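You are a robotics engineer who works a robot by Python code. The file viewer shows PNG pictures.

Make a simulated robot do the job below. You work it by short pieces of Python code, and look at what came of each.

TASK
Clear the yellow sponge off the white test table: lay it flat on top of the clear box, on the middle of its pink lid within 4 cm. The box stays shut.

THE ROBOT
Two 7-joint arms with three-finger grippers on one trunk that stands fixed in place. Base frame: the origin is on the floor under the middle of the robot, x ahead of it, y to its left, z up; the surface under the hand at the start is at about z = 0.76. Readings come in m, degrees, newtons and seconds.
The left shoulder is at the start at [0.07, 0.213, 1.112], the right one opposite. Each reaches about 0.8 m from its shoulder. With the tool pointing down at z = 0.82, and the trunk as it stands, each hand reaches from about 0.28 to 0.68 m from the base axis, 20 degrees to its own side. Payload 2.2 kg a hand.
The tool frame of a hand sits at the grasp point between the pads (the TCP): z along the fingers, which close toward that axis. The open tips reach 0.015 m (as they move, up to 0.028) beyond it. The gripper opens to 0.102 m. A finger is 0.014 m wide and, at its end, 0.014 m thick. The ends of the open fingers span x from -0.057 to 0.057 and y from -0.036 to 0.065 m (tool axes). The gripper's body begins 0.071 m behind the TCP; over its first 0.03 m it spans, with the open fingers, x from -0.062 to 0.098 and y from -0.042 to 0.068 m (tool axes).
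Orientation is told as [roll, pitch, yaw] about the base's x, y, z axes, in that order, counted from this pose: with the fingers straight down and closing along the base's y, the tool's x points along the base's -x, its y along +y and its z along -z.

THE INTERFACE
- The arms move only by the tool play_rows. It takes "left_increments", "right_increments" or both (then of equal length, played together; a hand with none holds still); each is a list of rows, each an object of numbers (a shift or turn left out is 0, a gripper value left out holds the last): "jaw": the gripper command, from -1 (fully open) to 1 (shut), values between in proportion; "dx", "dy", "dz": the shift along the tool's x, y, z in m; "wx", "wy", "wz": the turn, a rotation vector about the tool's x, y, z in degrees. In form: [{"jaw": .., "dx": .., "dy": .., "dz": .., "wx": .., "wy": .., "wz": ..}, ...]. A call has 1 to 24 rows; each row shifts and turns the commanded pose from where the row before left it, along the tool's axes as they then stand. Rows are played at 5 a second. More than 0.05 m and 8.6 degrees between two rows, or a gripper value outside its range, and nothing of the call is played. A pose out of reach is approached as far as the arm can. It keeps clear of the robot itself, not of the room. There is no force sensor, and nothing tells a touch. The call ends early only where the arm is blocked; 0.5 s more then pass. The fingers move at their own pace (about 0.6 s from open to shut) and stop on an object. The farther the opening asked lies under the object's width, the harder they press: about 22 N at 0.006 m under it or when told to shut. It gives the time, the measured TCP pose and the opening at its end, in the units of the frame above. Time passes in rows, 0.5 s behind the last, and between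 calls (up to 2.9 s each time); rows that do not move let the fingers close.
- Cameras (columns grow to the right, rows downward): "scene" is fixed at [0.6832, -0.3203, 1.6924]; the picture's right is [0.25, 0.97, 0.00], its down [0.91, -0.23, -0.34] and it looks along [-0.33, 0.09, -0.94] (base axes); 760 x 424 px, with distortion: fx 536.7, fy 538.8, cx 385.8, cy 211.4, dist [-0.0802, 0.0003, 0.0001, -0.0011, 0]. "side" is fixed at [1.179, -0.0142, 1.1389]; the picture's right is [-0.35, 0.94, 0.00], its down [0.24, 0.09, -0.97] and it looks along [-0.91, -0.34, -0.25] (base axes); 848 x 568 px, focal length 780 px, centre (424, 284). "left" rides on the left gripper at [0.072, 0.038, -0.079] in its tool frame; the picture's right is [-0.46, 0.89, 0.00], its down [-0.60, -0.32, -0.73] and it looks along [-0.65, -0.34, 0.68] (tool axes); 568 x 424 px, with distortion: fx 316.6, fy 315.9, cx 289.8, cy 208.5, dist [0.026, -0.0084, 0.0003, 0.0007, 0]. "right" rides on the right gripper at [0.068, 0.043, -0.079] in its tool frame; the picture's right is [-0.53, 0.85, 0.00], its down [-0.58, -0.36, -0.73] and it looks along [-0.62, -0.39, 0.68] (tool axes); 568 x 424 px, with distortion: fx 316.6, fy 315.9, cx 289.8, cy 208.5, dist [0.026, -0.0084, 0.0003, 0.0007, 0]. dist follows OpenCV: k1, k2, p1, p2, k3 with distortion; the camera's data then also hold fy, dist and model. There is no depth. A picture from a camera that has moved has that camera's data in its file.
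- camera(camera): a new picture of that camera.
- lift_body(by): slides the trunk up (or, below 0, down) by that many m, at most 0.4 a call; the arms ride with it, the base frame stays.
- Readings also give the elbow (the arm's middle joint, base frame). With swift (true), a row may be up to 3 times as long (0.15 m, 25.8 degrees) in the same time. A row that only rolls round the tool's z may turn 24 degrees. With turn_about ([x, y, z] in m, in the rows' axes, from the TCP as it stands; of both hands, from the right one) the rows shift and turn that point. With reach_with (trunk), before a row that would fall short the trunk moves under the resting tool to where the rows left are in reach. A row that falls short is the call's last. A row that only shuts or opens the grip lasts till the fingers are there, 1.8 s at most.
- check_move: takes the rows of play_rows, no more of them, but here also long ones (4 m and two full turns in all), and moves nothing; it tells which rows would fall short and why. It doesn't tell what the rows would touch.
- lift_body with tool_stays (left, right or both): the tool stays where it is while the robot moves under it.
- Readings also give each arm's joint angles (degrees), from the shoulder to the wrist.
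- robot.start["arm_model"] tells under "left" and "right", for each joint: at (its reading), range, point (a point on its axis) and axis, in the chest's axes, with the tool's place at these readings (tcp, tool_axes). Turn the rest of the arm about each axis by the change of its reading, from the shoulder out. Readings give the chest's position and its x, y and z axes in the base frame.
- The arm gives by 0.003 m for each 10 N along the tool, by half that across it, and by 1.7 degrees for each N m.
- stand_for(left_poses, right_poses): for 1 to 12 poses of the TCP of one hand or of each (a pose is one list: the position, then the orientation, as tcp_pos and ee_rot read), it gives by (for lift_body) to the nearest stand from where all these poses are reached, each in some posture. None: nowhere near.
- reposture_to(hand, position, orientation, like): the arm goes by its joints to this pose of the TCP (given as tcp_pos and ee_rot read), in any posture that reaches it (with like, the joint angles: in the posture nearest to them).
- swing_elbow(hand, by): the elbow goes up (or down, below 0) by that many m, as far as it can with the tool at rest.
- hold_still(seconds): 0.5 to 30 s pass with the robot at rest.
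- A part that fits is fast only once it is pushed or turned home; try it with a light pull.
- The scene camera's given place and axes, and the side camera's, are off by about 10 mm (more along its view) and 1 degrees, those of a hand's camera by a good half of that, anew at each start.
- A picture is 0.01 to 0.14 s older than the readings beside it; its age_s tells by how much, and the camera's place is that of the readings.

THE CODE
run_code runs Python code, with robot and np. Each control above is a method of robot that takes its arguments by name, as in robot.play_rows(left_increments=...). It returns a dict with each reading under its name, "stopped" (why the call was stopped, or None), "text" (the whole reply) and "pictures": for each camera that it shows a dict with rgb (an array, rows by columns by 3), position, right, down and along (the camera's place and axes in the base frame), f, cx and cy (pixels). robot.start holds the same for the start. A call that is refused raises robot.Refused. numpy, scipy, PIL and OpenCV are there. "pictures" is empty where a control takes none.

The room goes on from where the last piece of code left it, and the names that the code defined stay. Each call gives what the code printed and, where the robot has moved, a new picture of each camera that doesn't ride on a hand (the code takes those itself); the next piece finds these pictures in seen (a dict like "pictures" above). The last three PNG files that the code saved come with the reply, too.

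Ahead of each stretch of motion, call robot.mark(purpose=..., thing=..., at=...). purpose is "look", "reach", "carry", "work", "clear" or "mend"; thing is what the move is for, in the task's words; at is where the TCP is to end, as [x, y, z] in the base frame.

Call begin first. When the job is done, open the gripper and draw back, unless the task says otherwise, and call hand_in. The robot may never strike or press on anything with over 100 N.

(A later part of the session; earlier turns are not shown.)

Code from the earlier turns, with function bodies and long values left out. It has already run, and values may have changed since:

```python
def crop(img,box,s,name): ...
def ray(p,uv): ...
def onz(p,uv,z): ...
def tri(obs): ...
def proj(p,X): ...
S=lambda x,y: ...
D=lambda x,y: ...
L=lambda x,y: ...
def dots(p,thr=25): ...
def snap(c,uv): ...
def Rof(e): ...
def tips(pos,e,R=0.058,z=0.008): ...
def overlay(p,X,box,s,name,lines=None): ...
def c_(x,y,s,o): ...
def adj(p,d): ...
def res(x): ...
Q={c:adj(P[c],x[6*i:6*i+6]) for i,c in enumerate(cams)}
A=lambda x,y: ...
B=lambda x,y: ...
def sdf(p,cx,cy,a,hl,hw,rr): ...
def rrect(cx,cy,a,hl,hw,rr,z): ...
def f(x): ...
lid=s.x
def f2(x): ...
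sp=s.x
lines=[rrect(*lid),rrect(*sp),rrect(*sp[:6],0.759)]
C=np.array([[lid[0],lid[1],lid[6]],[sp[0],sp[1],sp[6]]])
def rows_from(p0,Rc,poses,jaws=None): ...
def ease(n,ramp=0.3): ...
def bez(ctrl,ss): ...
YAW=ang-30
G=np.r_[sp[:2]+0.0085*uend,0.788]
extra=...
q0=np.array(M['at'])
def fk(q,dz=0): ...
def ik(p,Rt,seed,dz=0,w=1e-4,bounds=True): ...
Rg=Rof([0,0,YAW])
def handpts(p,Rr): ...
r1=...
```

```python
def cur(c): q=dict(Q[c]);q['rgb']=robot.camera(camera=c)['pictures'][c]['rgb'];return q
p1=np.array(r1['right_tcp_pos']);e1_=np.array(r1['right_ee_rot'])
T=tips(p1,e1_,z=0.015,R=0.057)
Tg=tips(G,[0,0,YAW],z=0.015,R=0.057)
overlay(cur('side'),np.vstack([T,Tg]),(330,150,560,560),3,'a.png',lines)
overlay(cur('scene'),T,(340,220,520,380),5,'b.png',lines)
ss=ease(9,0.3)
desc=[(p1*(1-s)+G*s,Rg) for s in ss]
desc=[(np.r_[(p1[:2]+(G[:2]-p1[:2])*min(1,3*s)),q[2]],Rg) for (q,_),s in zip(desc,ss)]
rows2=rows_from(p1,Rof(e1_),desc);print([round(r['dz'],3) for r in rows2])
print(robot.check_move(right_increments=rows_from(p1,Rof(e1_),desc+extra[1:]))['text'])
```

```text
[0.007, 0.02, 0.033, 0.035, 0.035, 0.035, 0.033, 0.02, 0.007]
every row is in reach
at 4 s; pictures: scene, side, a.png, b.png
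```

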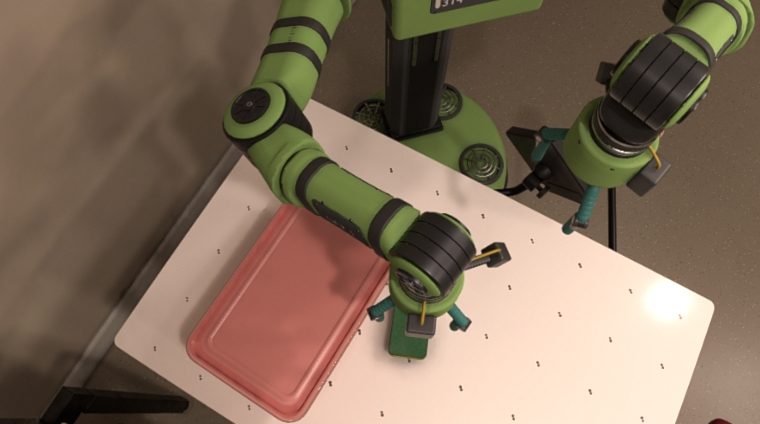

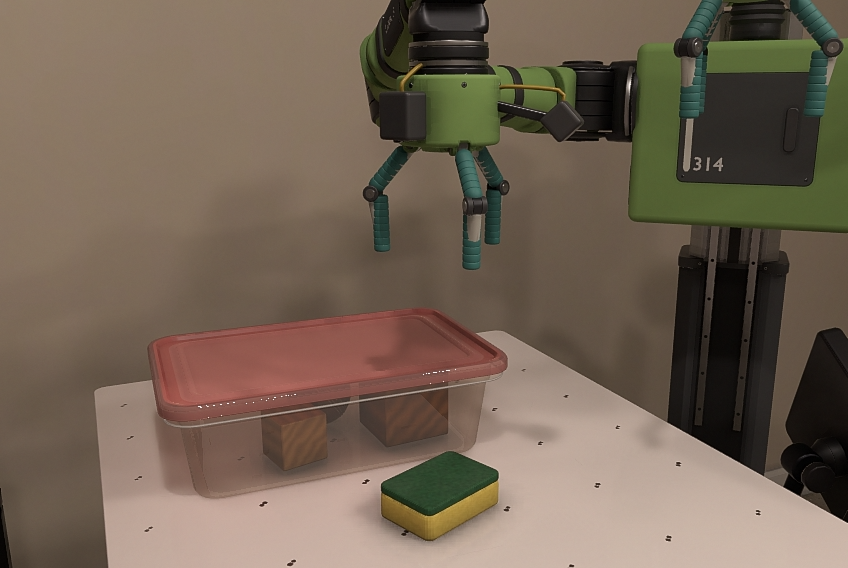

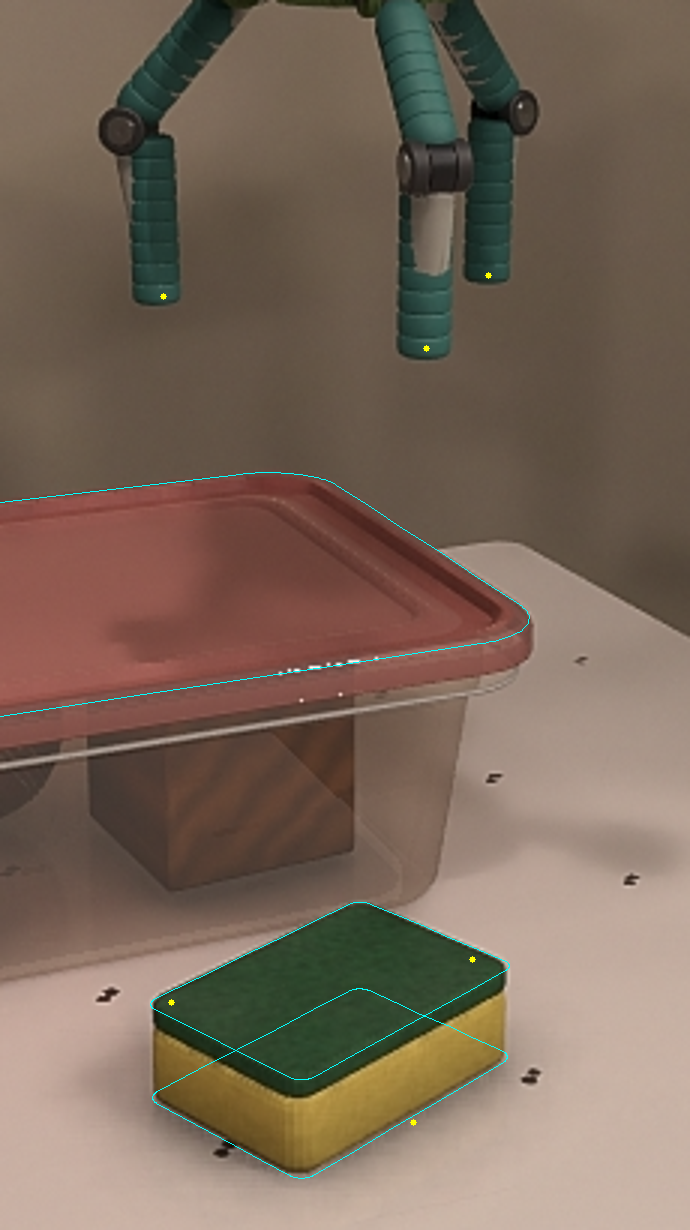

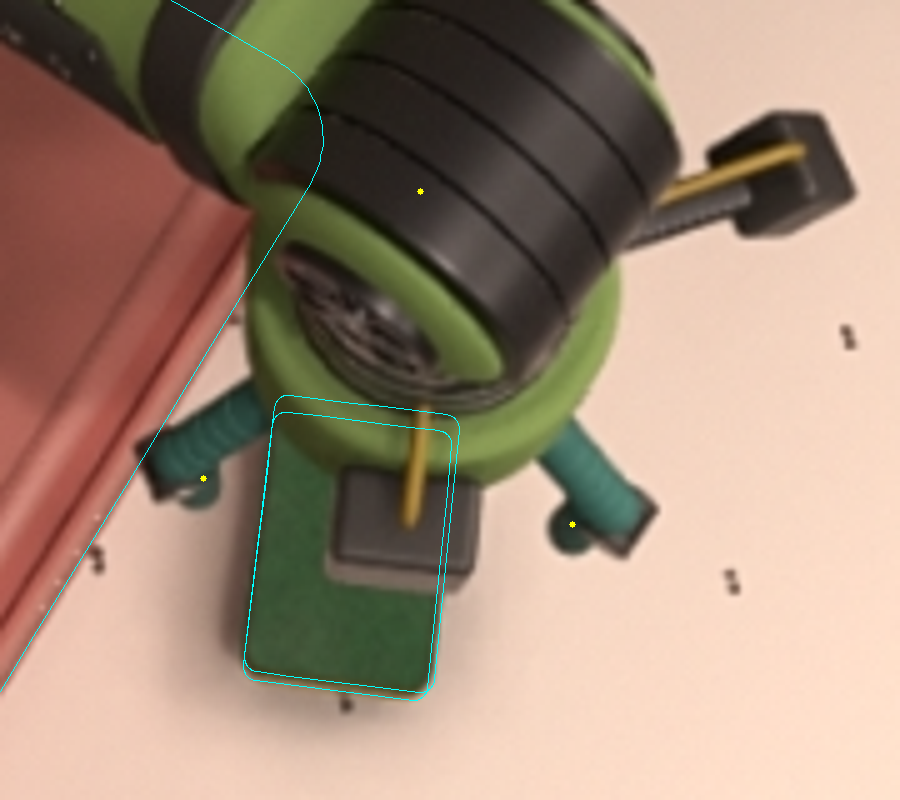

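```python
G=np.array([0.5628,-0.2299,0.789])
ss=ease(9,0.3)
desc=[(np.r_[p1[:2]+(G[:2]-p1[:2])*min(1,3*s),p1[2]+(G[2]-p1[2])*s],Rg) for s in ss]
robot.mark(purpose="reach",thing="yellow sponge",at=[float(v) for v in G])
r2=robot.play_rows(right_increments=rows_from(p1,Rof(e1_),desc));print(r2['text'])
p2=np.array(r2['right_tcp_pos']);e2_=np.array(r2['right_ee_rot'])
pr=robot.camera(camera='right')['pictures']['right']
overlay(pr,C,(0,0,568,424),2,'a.png',lines)
overlay(cur('side'),tips(p2,e2_,z=0.015,R=0.057),(330,330,580,560),4,'b.png');
```

```text
time: 6.2
left_tcp_pos: [0.4995, -0.0184, 1.1222]
left_ee_rot: [0.0, 0.0, -0.1]
left_finger_gap: 0.1
left_joint angles: [111.2, 1.1, -77.7, 57.0, -78.1, 111.7, -119.5]
left_elbow: [0.3533, 0.1913, 1.2278]
right_tcp_pos: [0.564, -0.2307, 0.7881]
right_ee_rot: [0.2, 0.1, -52.8]
right_finger_gap: 0.0995
right_joint angles: [71.9, 35.6, -80.3, 70.9, 76.6, -84.2, 87.5]
right_elbow: [0.3207, -0.3652, 1.0372]
right joints allow a turn about the tool's z of: [80.0, -260.0]
trunk travel left (down, up): [-0.65, 0.29]
chest position: [0.0003, 0.0013, 1.1131]
chest axes: [[1.0, 0.0, 0.0], [0.0, 1.0, 0.0], [0.0, 0.0, 1.0]]
at 6 s; pictures: scene, side, a.png, b.png
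```

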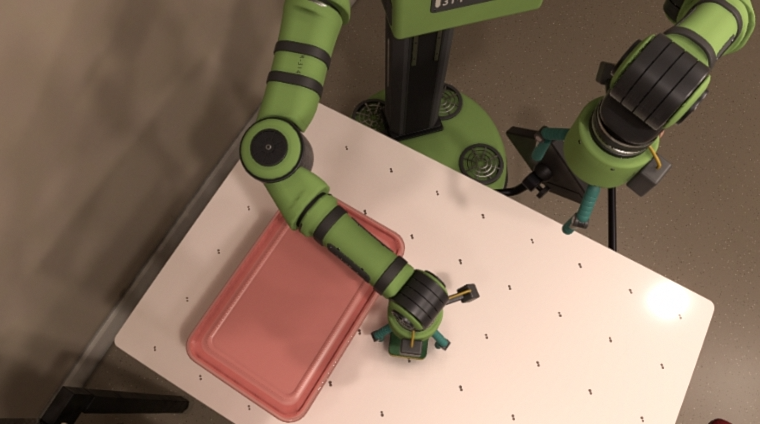

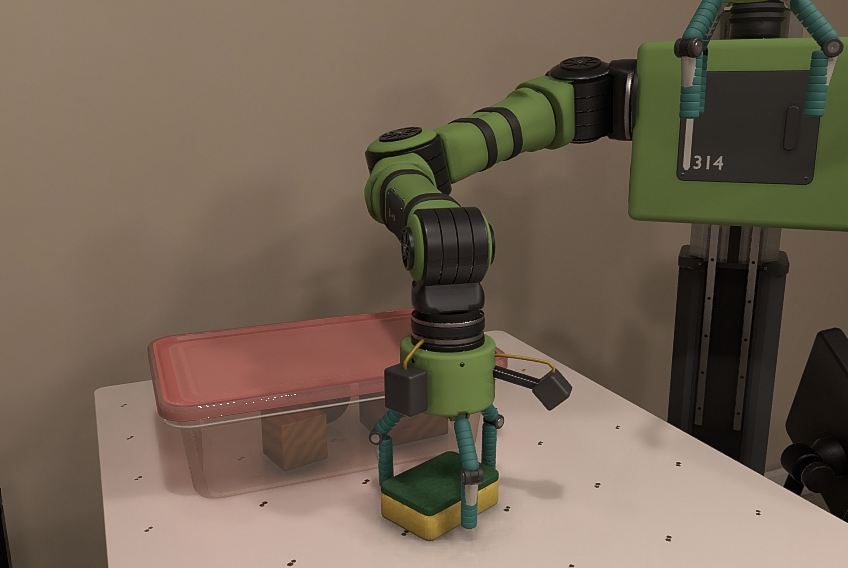

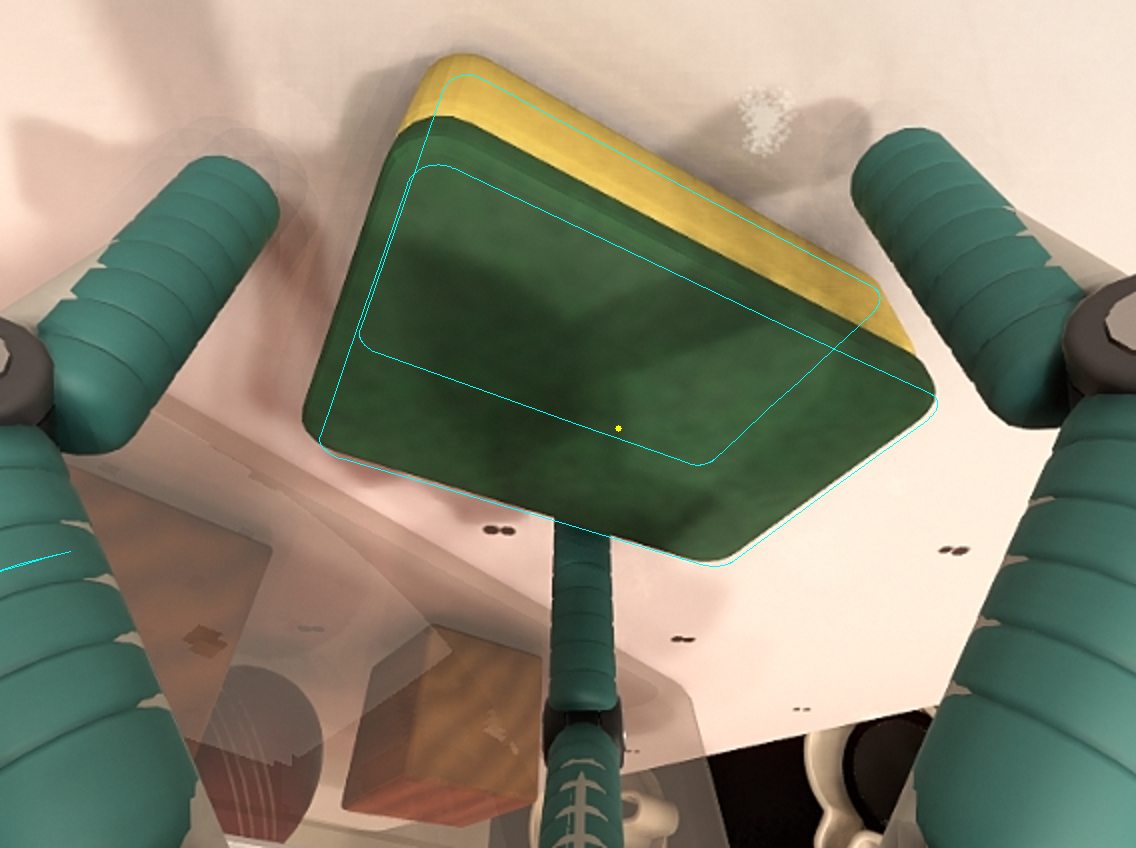

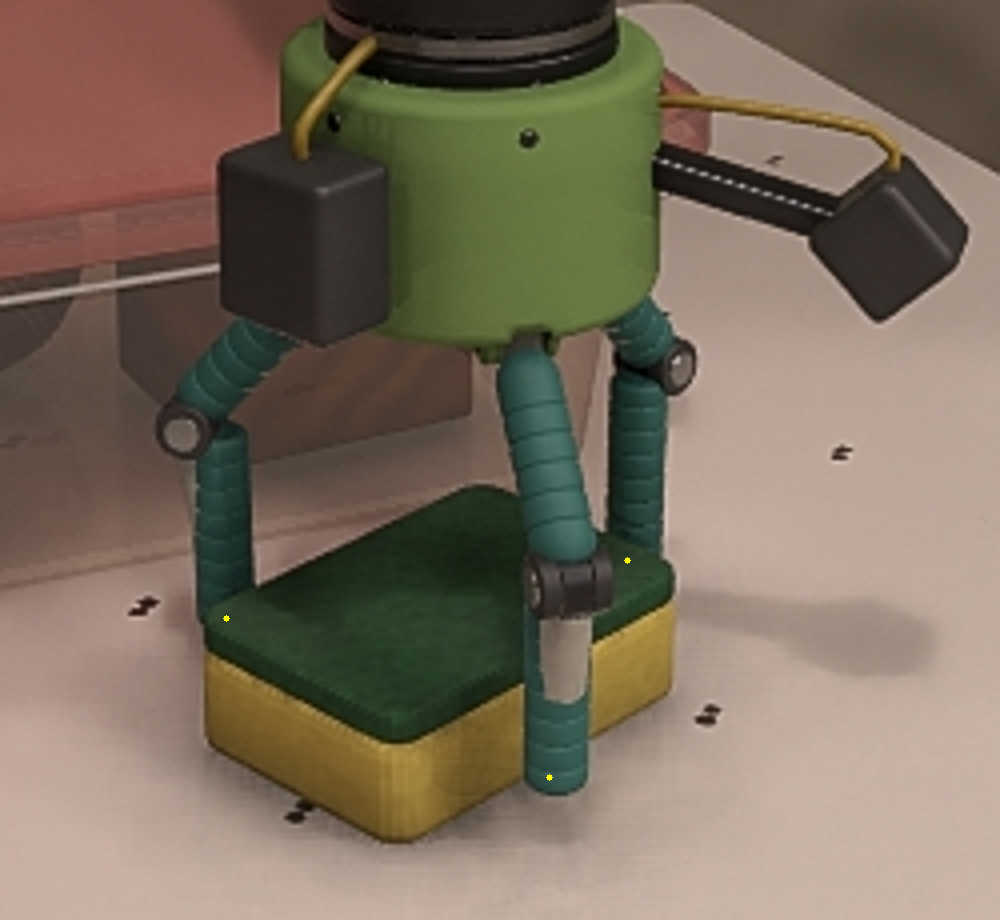

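```python
r3=robot.play_rows(right_increments=[{'jaw':-0.3}]);print(r3['text'])
pr=robot.camera(camera='right')['pictures']['right'];held0=pr['rgb']
overlay(pr,C,(0,0,568,424),2,'a.png')
overlay(cur('side'),C,(330,330,580,560),4,'b.png',lines[1:]);
```

```text
time: 6.7
left_tcp_pos: [0.4996, -0.0174, 1.1224]
left_ee_rot: [0.0, 0.0, -0.1]
left_finger_gap: 0.1
left_joint angles: [111.2, 1.1, -77.7, 57.0, -78.1, 111.7, -119.5]
left_elbow: [0.3533, 0.1913, 1.2278]
right_tcp_pos: [0.5644, -0.2327, 0.7898]
right_ee_rot: [-0.2, -0.3, -52.7]
right_finger_gap: 0.0658
right_joint angles: [72.2, 35.4, -80.4, 70.9, 76.3, -84.6, 87.6]
right_elbow: [0.3205, -0.3645, 1.0364]
right joints allow a turn about the tool's z of: [80.0, -260.0]
trunk travel left (down, up): [-0.65, 0.29]
chest position: [-0.0001, 0.0012, 1.1128]
chest axes: [[1.0, 0.0, 0.0007], [0.0, 1.0, -0.0003], [-0.0007, 0.0003, 1.0]]
at 7 s; pictures: scene, side, a.png, b.png
```

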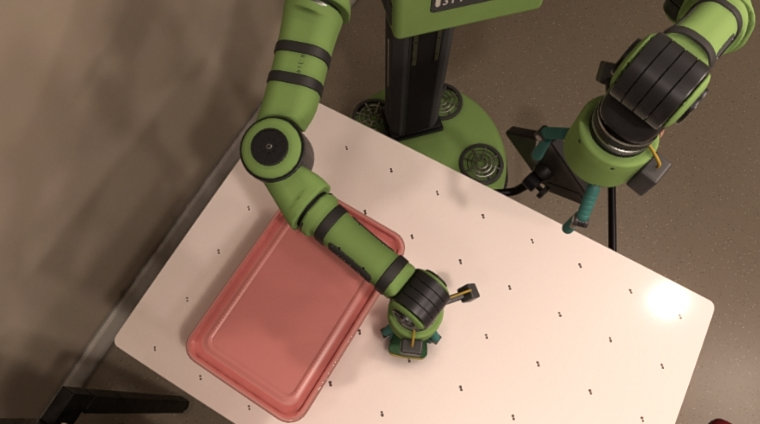

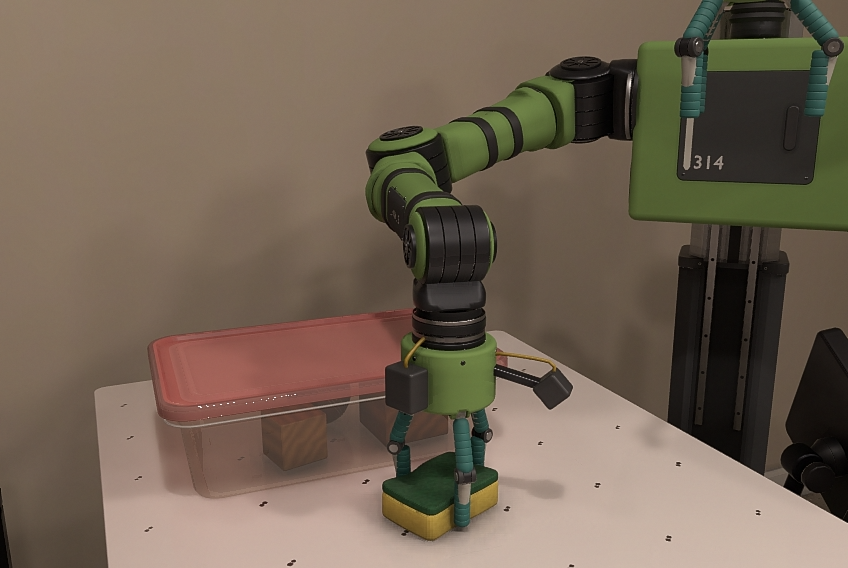

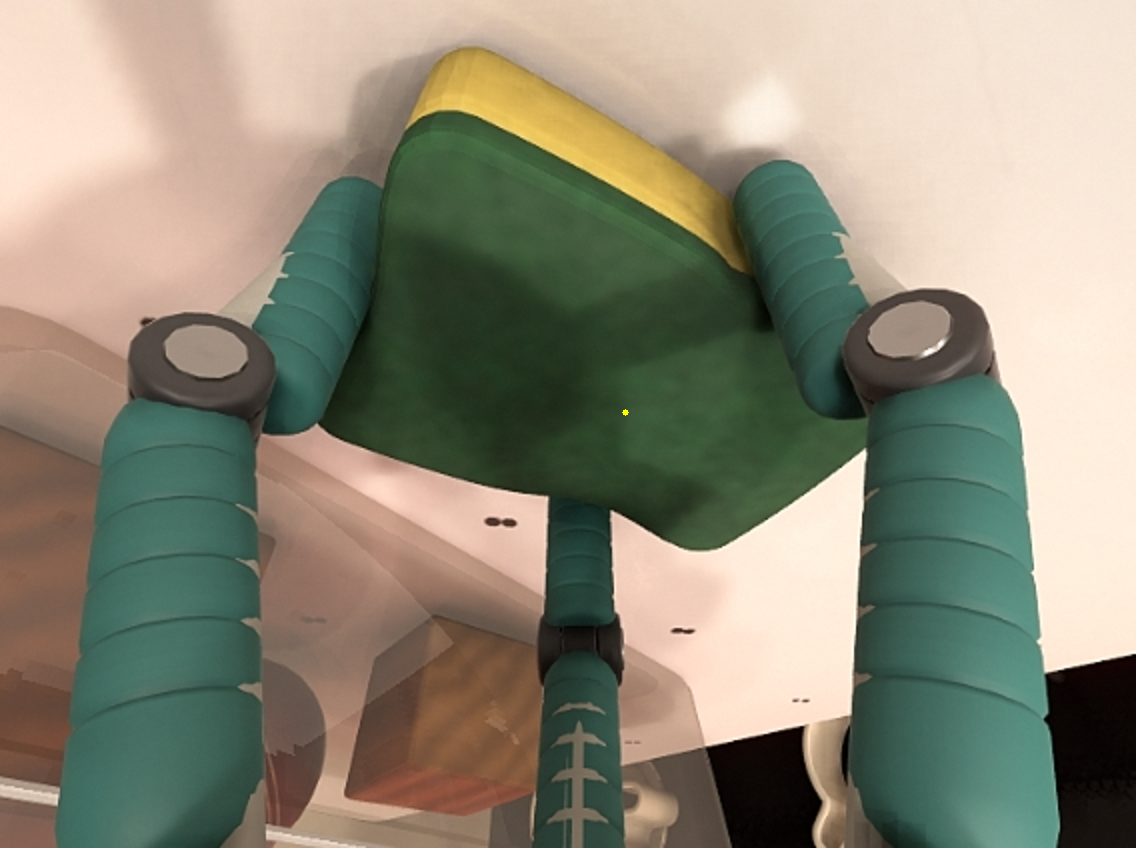

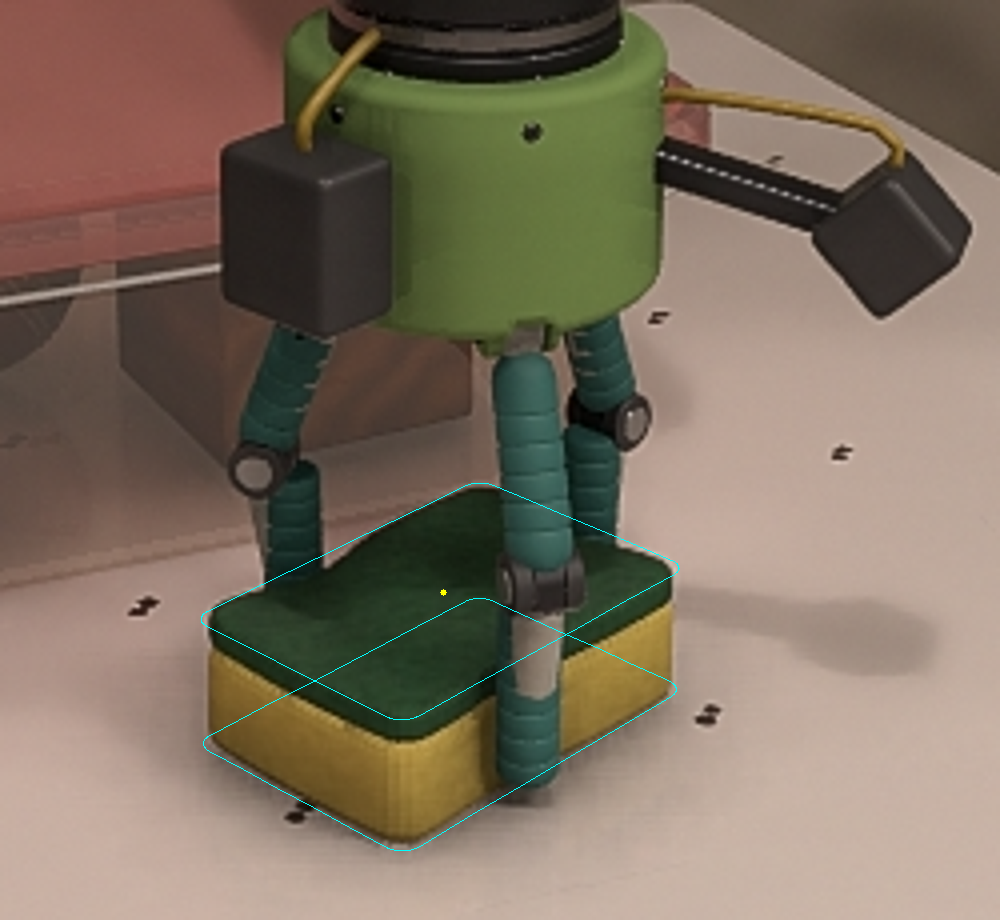

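```python
off=p2[:2]-sp[:2]
Pl=np.r_[np.array([0.4815,-0.3987])+off,0.890]
E=np.r_[Pl[:2],0.903]
# up, rounded corner, across, rounded corner, down
dxy=E[:2]-p2[:2];Ld=np.linalg.norm(dxy);u=dxy/Ld
top=0.94
prof=[(0,z) for z in np.linspace(p2[2],0.895,30)]+[(0.045*(1-np.cos(t)),0.895+(top-0.895)*np.sin(t)) for t in np.linspace(0,np.pi/2,20)]+[(Ld-0.07+0.07*np.sin(t),E[2]+(top-E[2])*np.cos(t)) for t in np.linspace(0,np.pi/2,30)]
prof=np.array(prof);l=np.r_[0,np.cumsum(np.linalg.norm(np.diff(prof,axis=0),axis=1))]
ss=ease(14,0.25)*l[-1]
path=[(np.r_[p2[:2]+u*np.interp(s,l,prof[:,0]),np.interp(s,l,prof[:,1])],Rg) for s in ss]
print(np.array([p for p,_ in path]))
rows=rows_from(p2,Rof(e2_),path)
chk=robot.check_move(right_increments=rows)['text'];print(chk)
if 'every row' in chk:
    robot.mark(purpose="carry",thing="yellow sponge",at=[float(v) for v in Pl])
    r4=robot.play_rows(right_increments=rows);print(r4['text'])
    p4=np.array(r4['right_tcp_pos']);e4=np.array(r4['right_ee_rot'])
    pr=robot.camera(camera='right')['pictures']['right']
    overlay(pr,C,(0,0,568,424),2,'a.png')
    tgt=[rrect(0.4815,-0.3987,*sp[2:6],0.860)]
    overlay(cur('side'),C,(230,230,430,400),5,'b.png',tgt);
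```

```text
[[ 0.564 -0.231  0.793]
 [ 0.564 -0.231  0.806]
 [ 0.564 -0.231  0.829]
 [ 0.564 -0.231  0.861]
 [ 0.564 -0.231  0.893]
 [ 0.56  -0.239  0.922]
 [ 0.547 -0.262  0.939]
 [ 0.532 -0.29   0.94 ]
 [ 0.517 -0.318  0.94 ]
 [ 0.502 -0.346  0.939]
 [ 0.487 -0.373  0.932]
 [ 0.478 -0.389  0.919]
 [ 0.475 -0.395  0.907]
 [ 0.475 -0.395  0.903]]
every row is in reach
time: 9.9
left_tcp_pos: [0.5006, -0.0196, 1.1222]
left_ee_rot: [0.0, 0.0, -0.1]
left_finger_gap: 0.1
left_joint angles: [111.6, 0.8, -77.6, 56.2, -78.0, 112.0, -119.9]
left_elbow: [0.3507, 0.188, 1.2257]
right_tcp_pos: [0.4741, -0.3937, 0.9051]
right_ee_rot: [-0.2, -0.2, -52.6]
right_finger_gap: 0.0652
right_joint angles: [80.1, 67.7, -75.2, 92.7, 86.2, -95.9, 76.9]
right_elbow: [0.2076, -0.4823, 1.0923]
right joints allow a turn about the tool's z of: [90.0, -250.0]
trunk travel left (down, up): [-0.65, 0.29]
chest position: [-0.0001, -0.0002, 1.1089]
chest axes: [[1.0, 0.0, -0.0001], [0.0, 1.0, 0.0001], [0.0001, -0.0001, 1.0]]
at 10 s; pictures: scene, side, a.png, b.png
```

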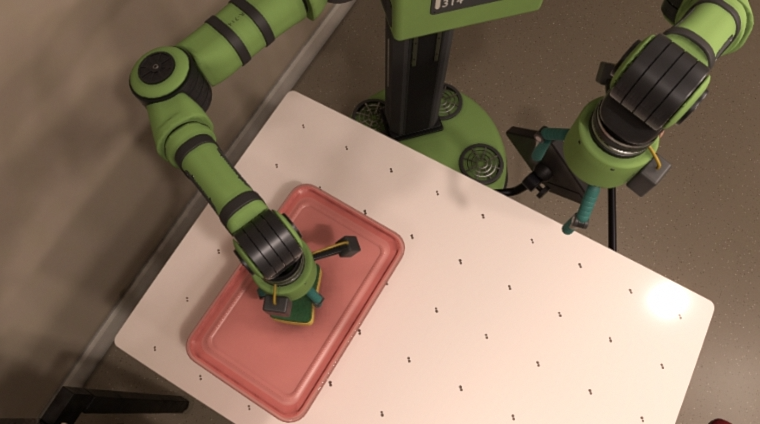

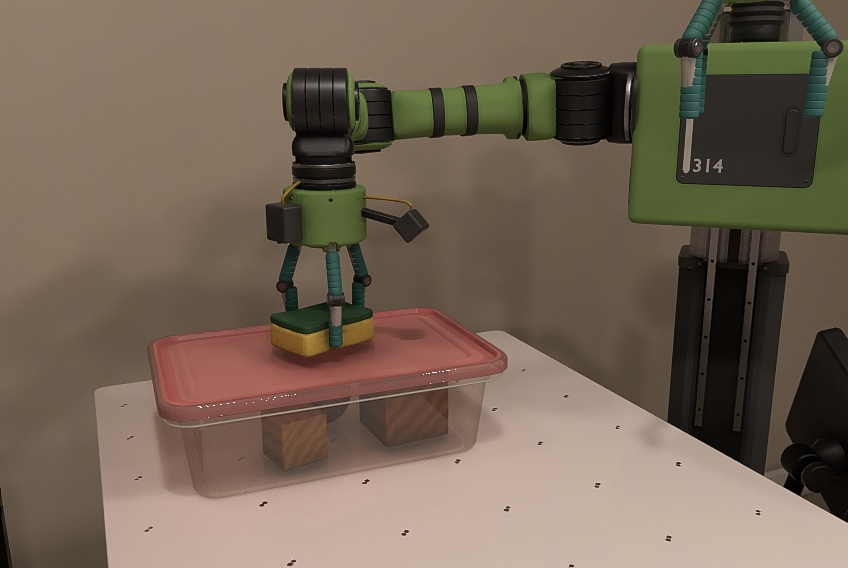

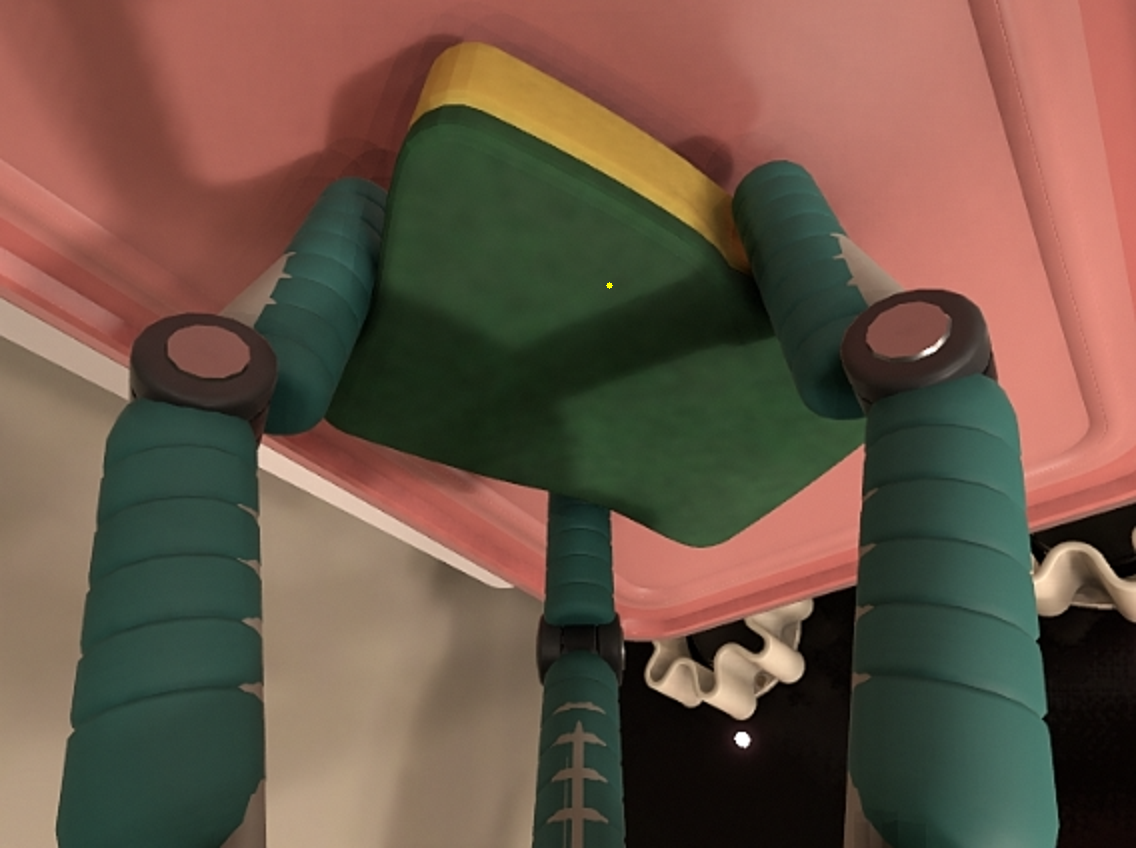

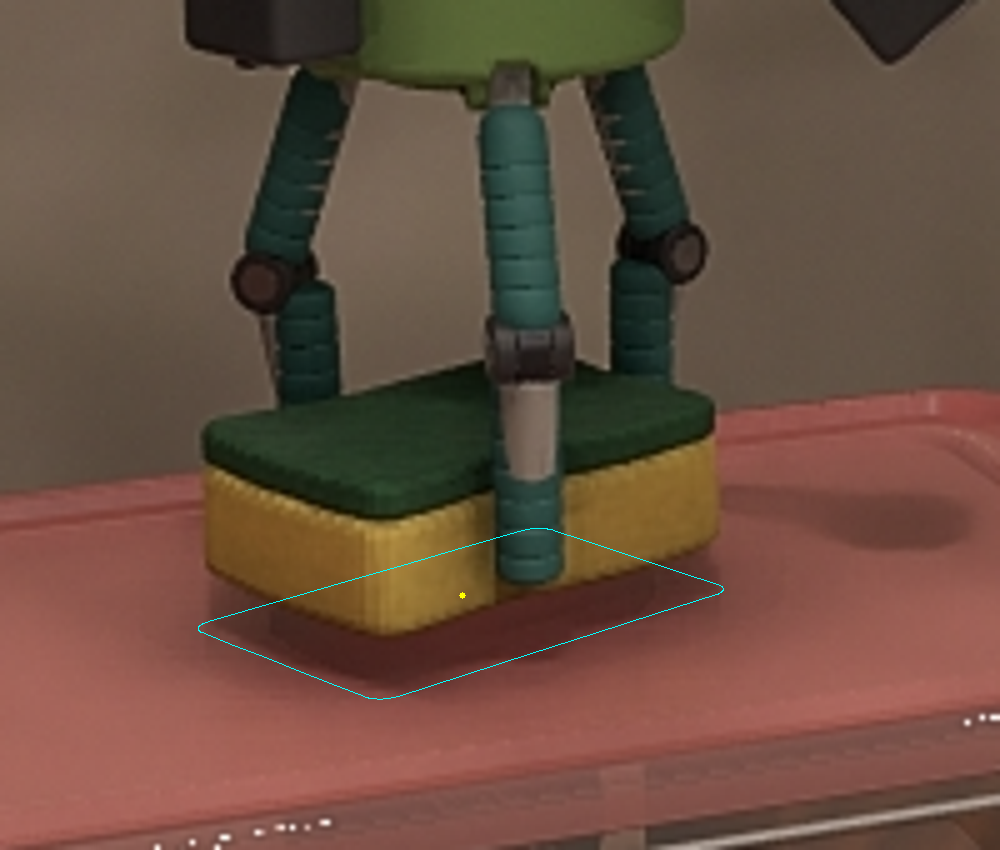

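```python
robot.mark(purpose="carry",thing="yellow sponge",at=[float(p4[0]),float(p4[1]),0.891])
r5=robot.play_rows(right_increments=[{'dz':0.006},{'dz':0.0055},{'dz':0.003}]);print(r5['text'])
pr=robot.camera(camera='right')['pictures']['right']
overlay(pr,C,(0,0,568,424),2,'a.png')
overlay(cur('side'),C[1:],(230,230,430,400),5,'b.png');
```

```text
time: 10.9
left_tcp_pos: [0.5002, -0.0193, 1.1224]
left_ee_rot: [0.0, 0.0, -0.1]
left_finger_gap: 0.1
left_joint angles: [111.6, 0.8, -77.6, 56.2, -78.0, 112.0, -119.8]
left_elbow: [0.3507, 0.188, 1.2257]
right_tcp_pos: [0.4747, -0.3953, 0.8907]
right_ee_rot: [0.0, -0.3, -52.6]
right_finger_gap: 0.0656
right_joint angles: [78.4, 67.6, -75.6, 92.5, 85.5, -93.9, 76.9]
right_elbow: [0.2097, -0.4809, 1.086]
right joints allow a turn about the tool's z of: [90.0, -250.0]
trunk travel left (down, up): [-0.65, 0.29]
chest position: [-0.0005, 0.0001, 1.1089]
chest axes: [[1.0, 0.0, 0.0003], [0.0, 1.0, -0.0002], [-0.0003, 0.0002, 1.0]]
at 11 s; pictures: scene, side, a.png, b.png
```

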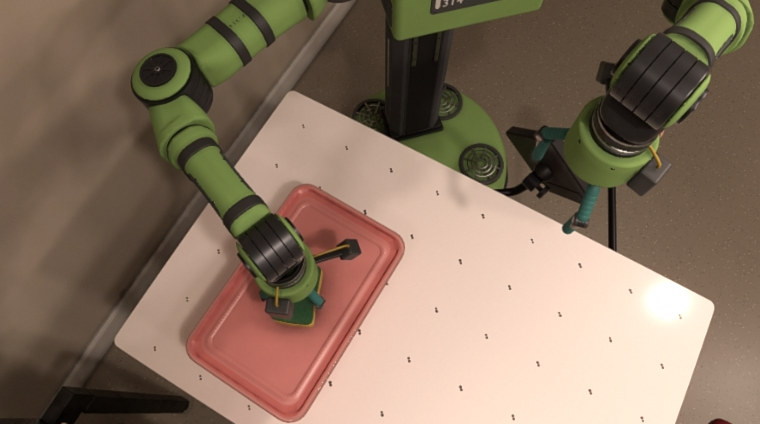

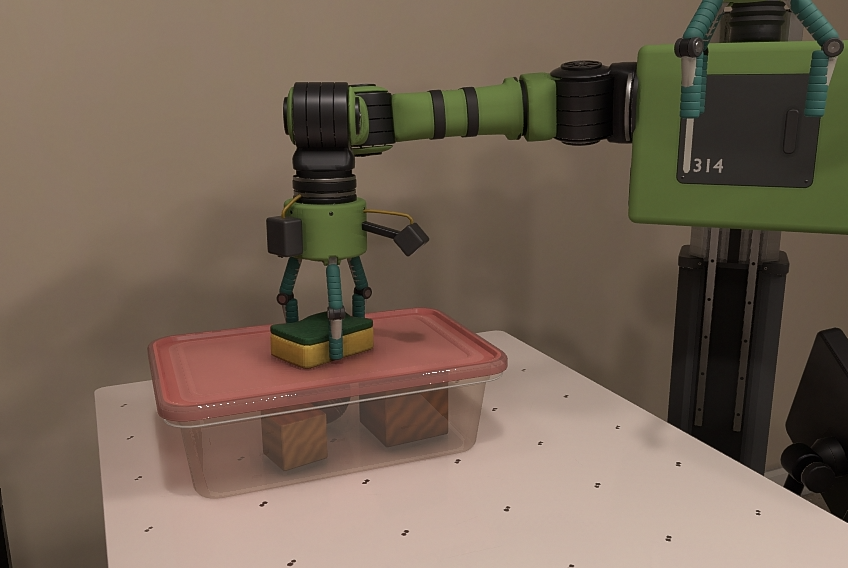

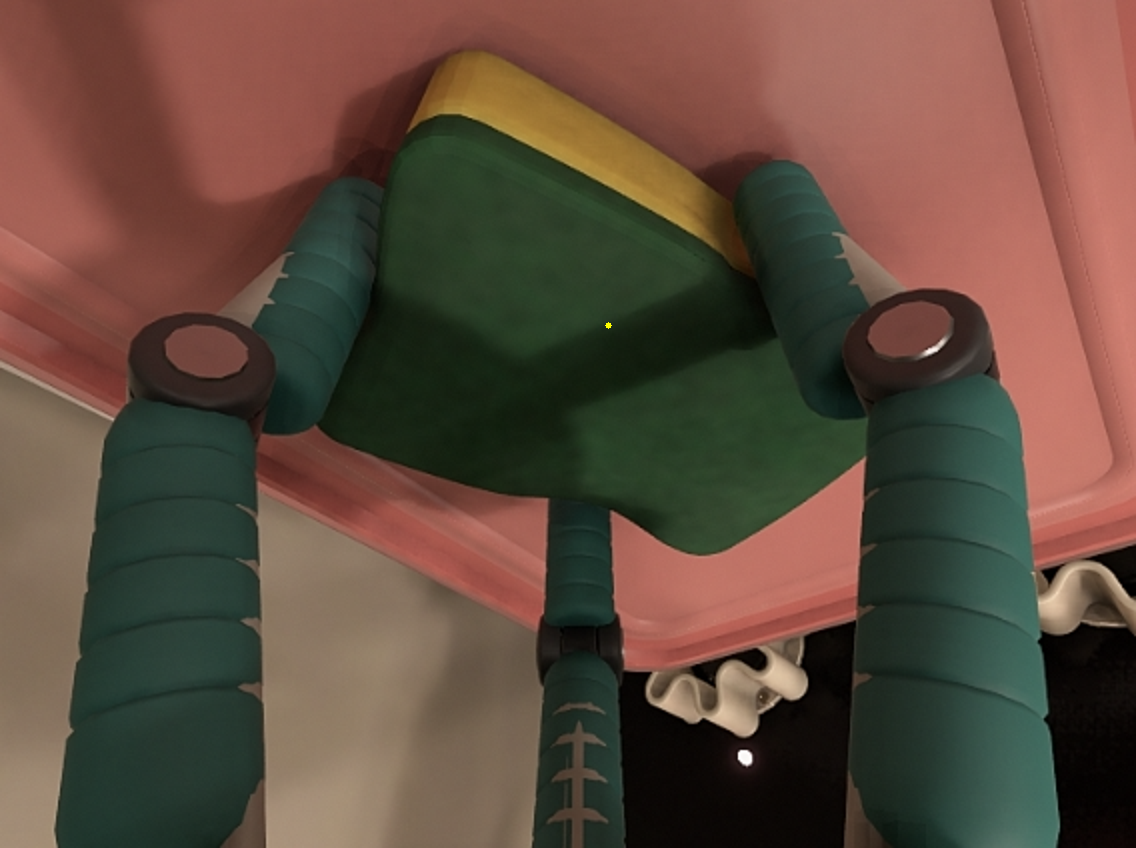

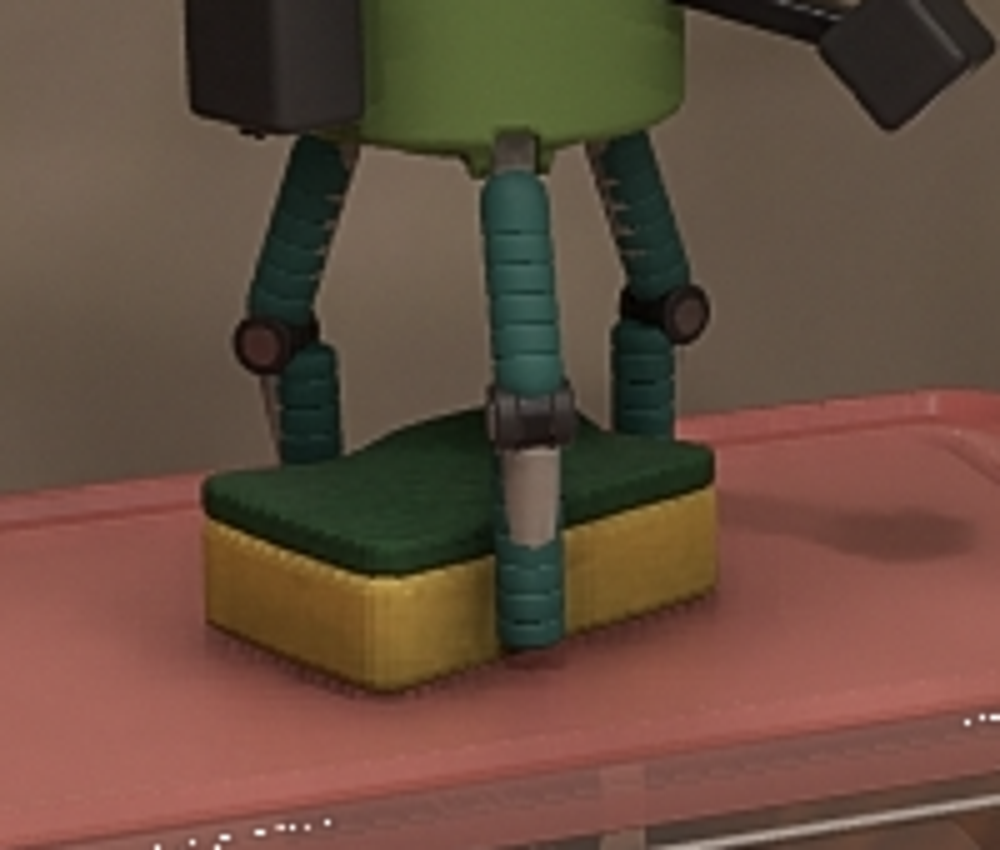

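```python
p5=np.array(r5['right_tcp_pos']);e5=np.array(r5['right_ee_rot']);R5=Rof(e5)
End=np.array([0.41,-0.385,1.02])
pts=bez([p5,p5+[0,0,0.08],p5+[0,0,0.115],End],ease(7,0.3))
rows=[{'jaw':-1.0}]+rows_from(p5,R5,[(q,R5) for q in pts]);print(pts)
chk=robot.check_move(right_increments=rows)['text'];print(chk)
if 'every row' in chk:
    robot.mark(purpose="clear",thing="yellow sponge",at=[float(v) for v in End])
    r6=robot.play_rows(right_increments=rows);print(r6['text'])
    ln=tgt+[rrect(0.4815,-0.3987,*sp[2:6],0.890),rrect(*lid)]
    overlay(cur('side'),C[:1],(130,270,530,510),3,'a.png',ln)
    overlay(cur('scene'),C[:1],(170,170,420,424),4,'b.png',ln[1:]);
```

```text
[[ 0.475 -0.395  0.899]
 [ 0.475 -0.395  0.922]
 [ 0.472 -0.395  0.956]
 [ 0.463 -0.393  0.987]
 [ 0.44  -0.39   1.01 ]
 [ 0.418 -0.386  1.018]
 [ 0.41  -0.385  1.02 ]]
every row is in reach
time: 13.5
left_tcp_pos: [0.5004, -0.0196, 1.1223]
left_ee_rot: [0.0, 0.0, -0.1]
left_finger_gap: 0.1
left_joint angles: [110.7, 1.5, -77.9, 58.0, -78.2, 111.2, -119.0]
left_elbow: [0.3514, 0.1918, 1.227]
right_tcp_pos: [0.4084, -0.385, 1.0217]
right_ee_rot: [-0.2, -0.4, -52.8]
right_finger_gap: 0.0998
right_joint angles: [87.9, 74.3, -64.8, 105.7, 95.6, -112.6, 85.1]
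right_elbow: [0.1773, -0.4943, 1.1239]
right joints allow a turn about the tool's z of: [80.0, -250.0]
trunk travel left (down, up): [-0.65, 0.29]
chest position: [0.0008, 0.0001, 1.1172]
chest axes: [[1.0, 0.0, 0.0], [0.0, 1.0, 0.0], [0.0, 0.0, 1.0]]
at 13 s; pictures: scene, side, a.png, b.png
```

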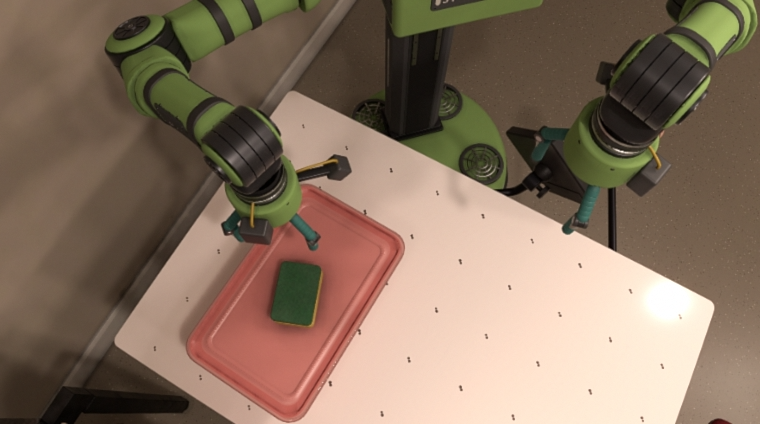

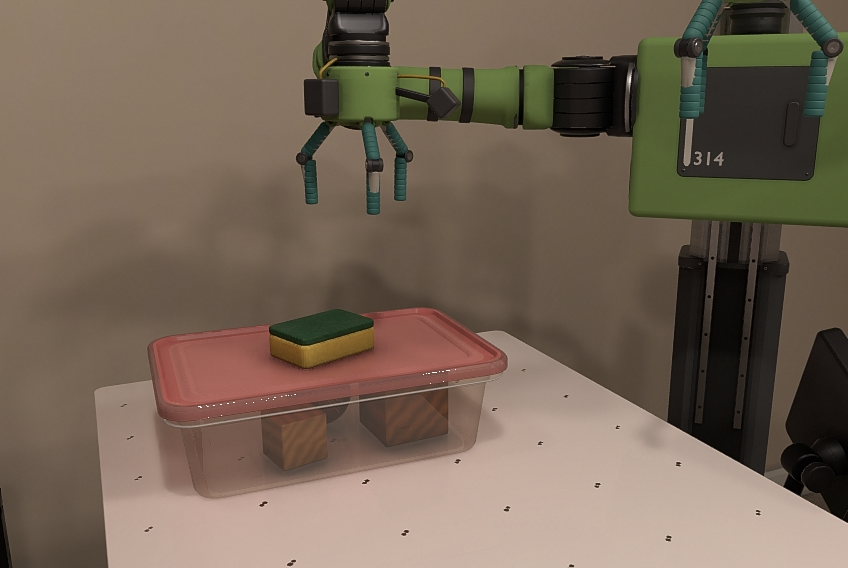

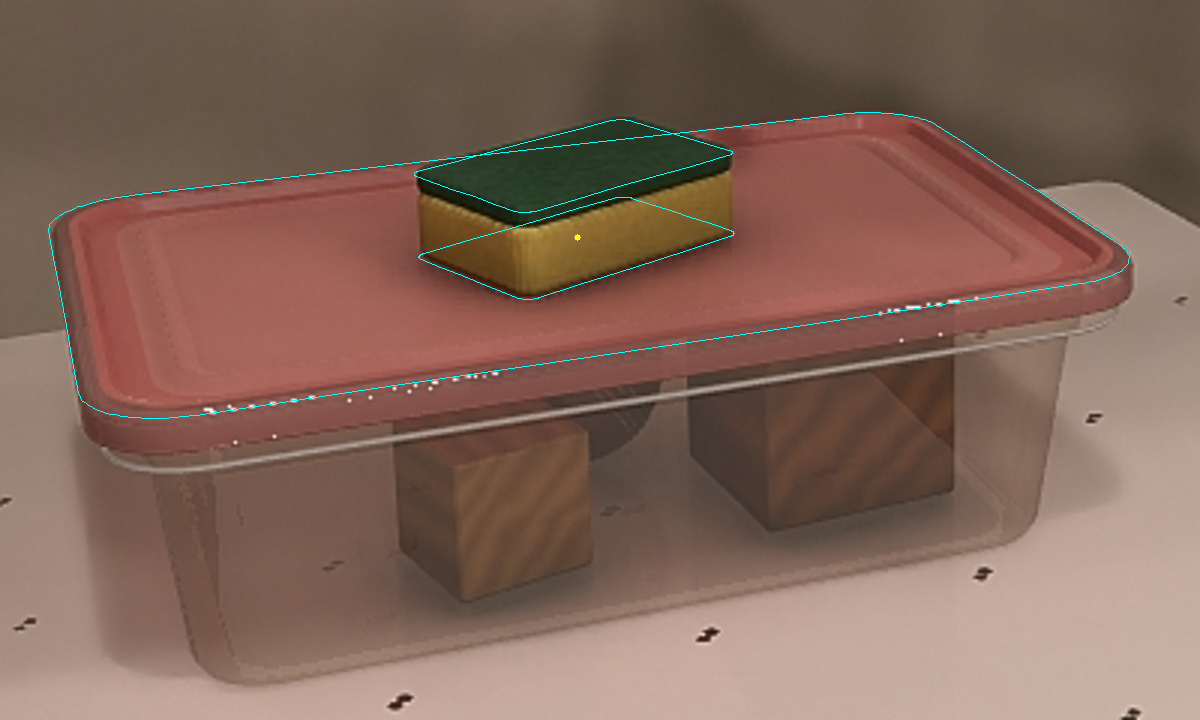

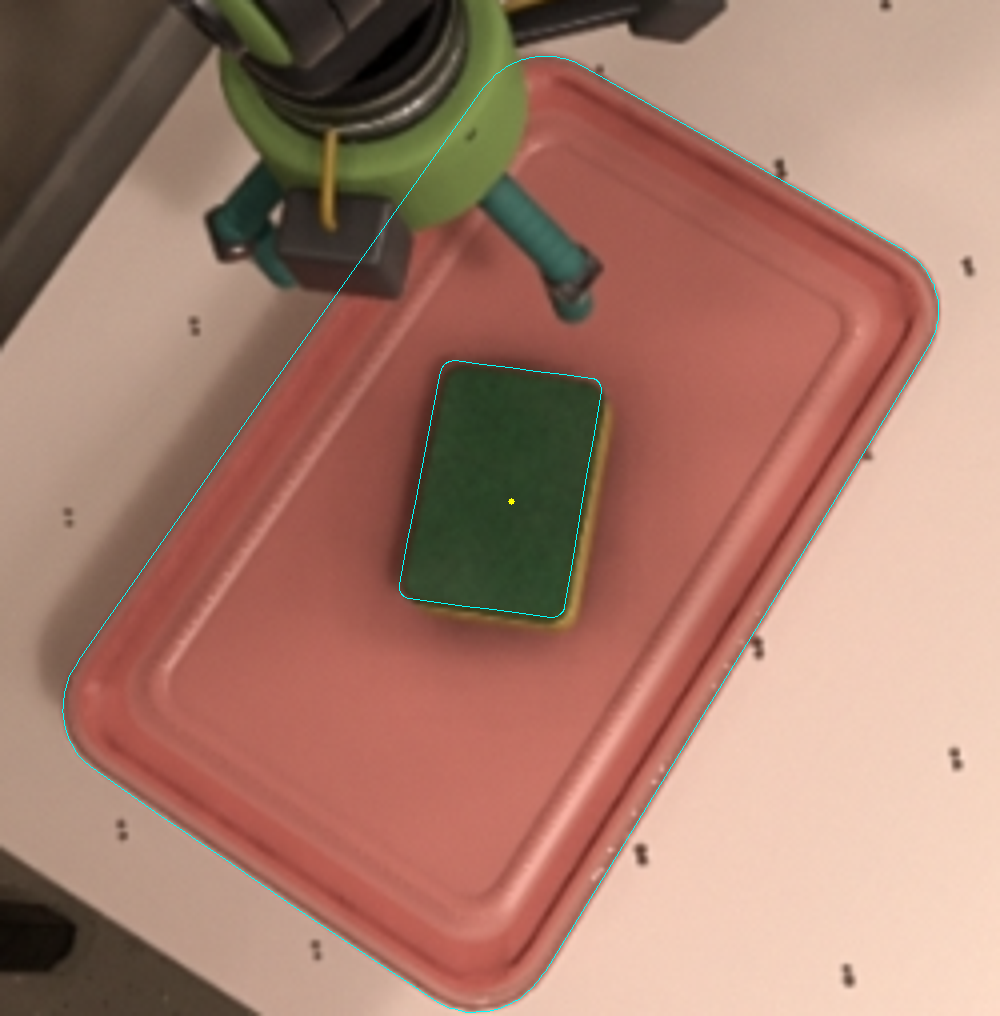

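Request:
hand_in()

```text
Handed in.
```

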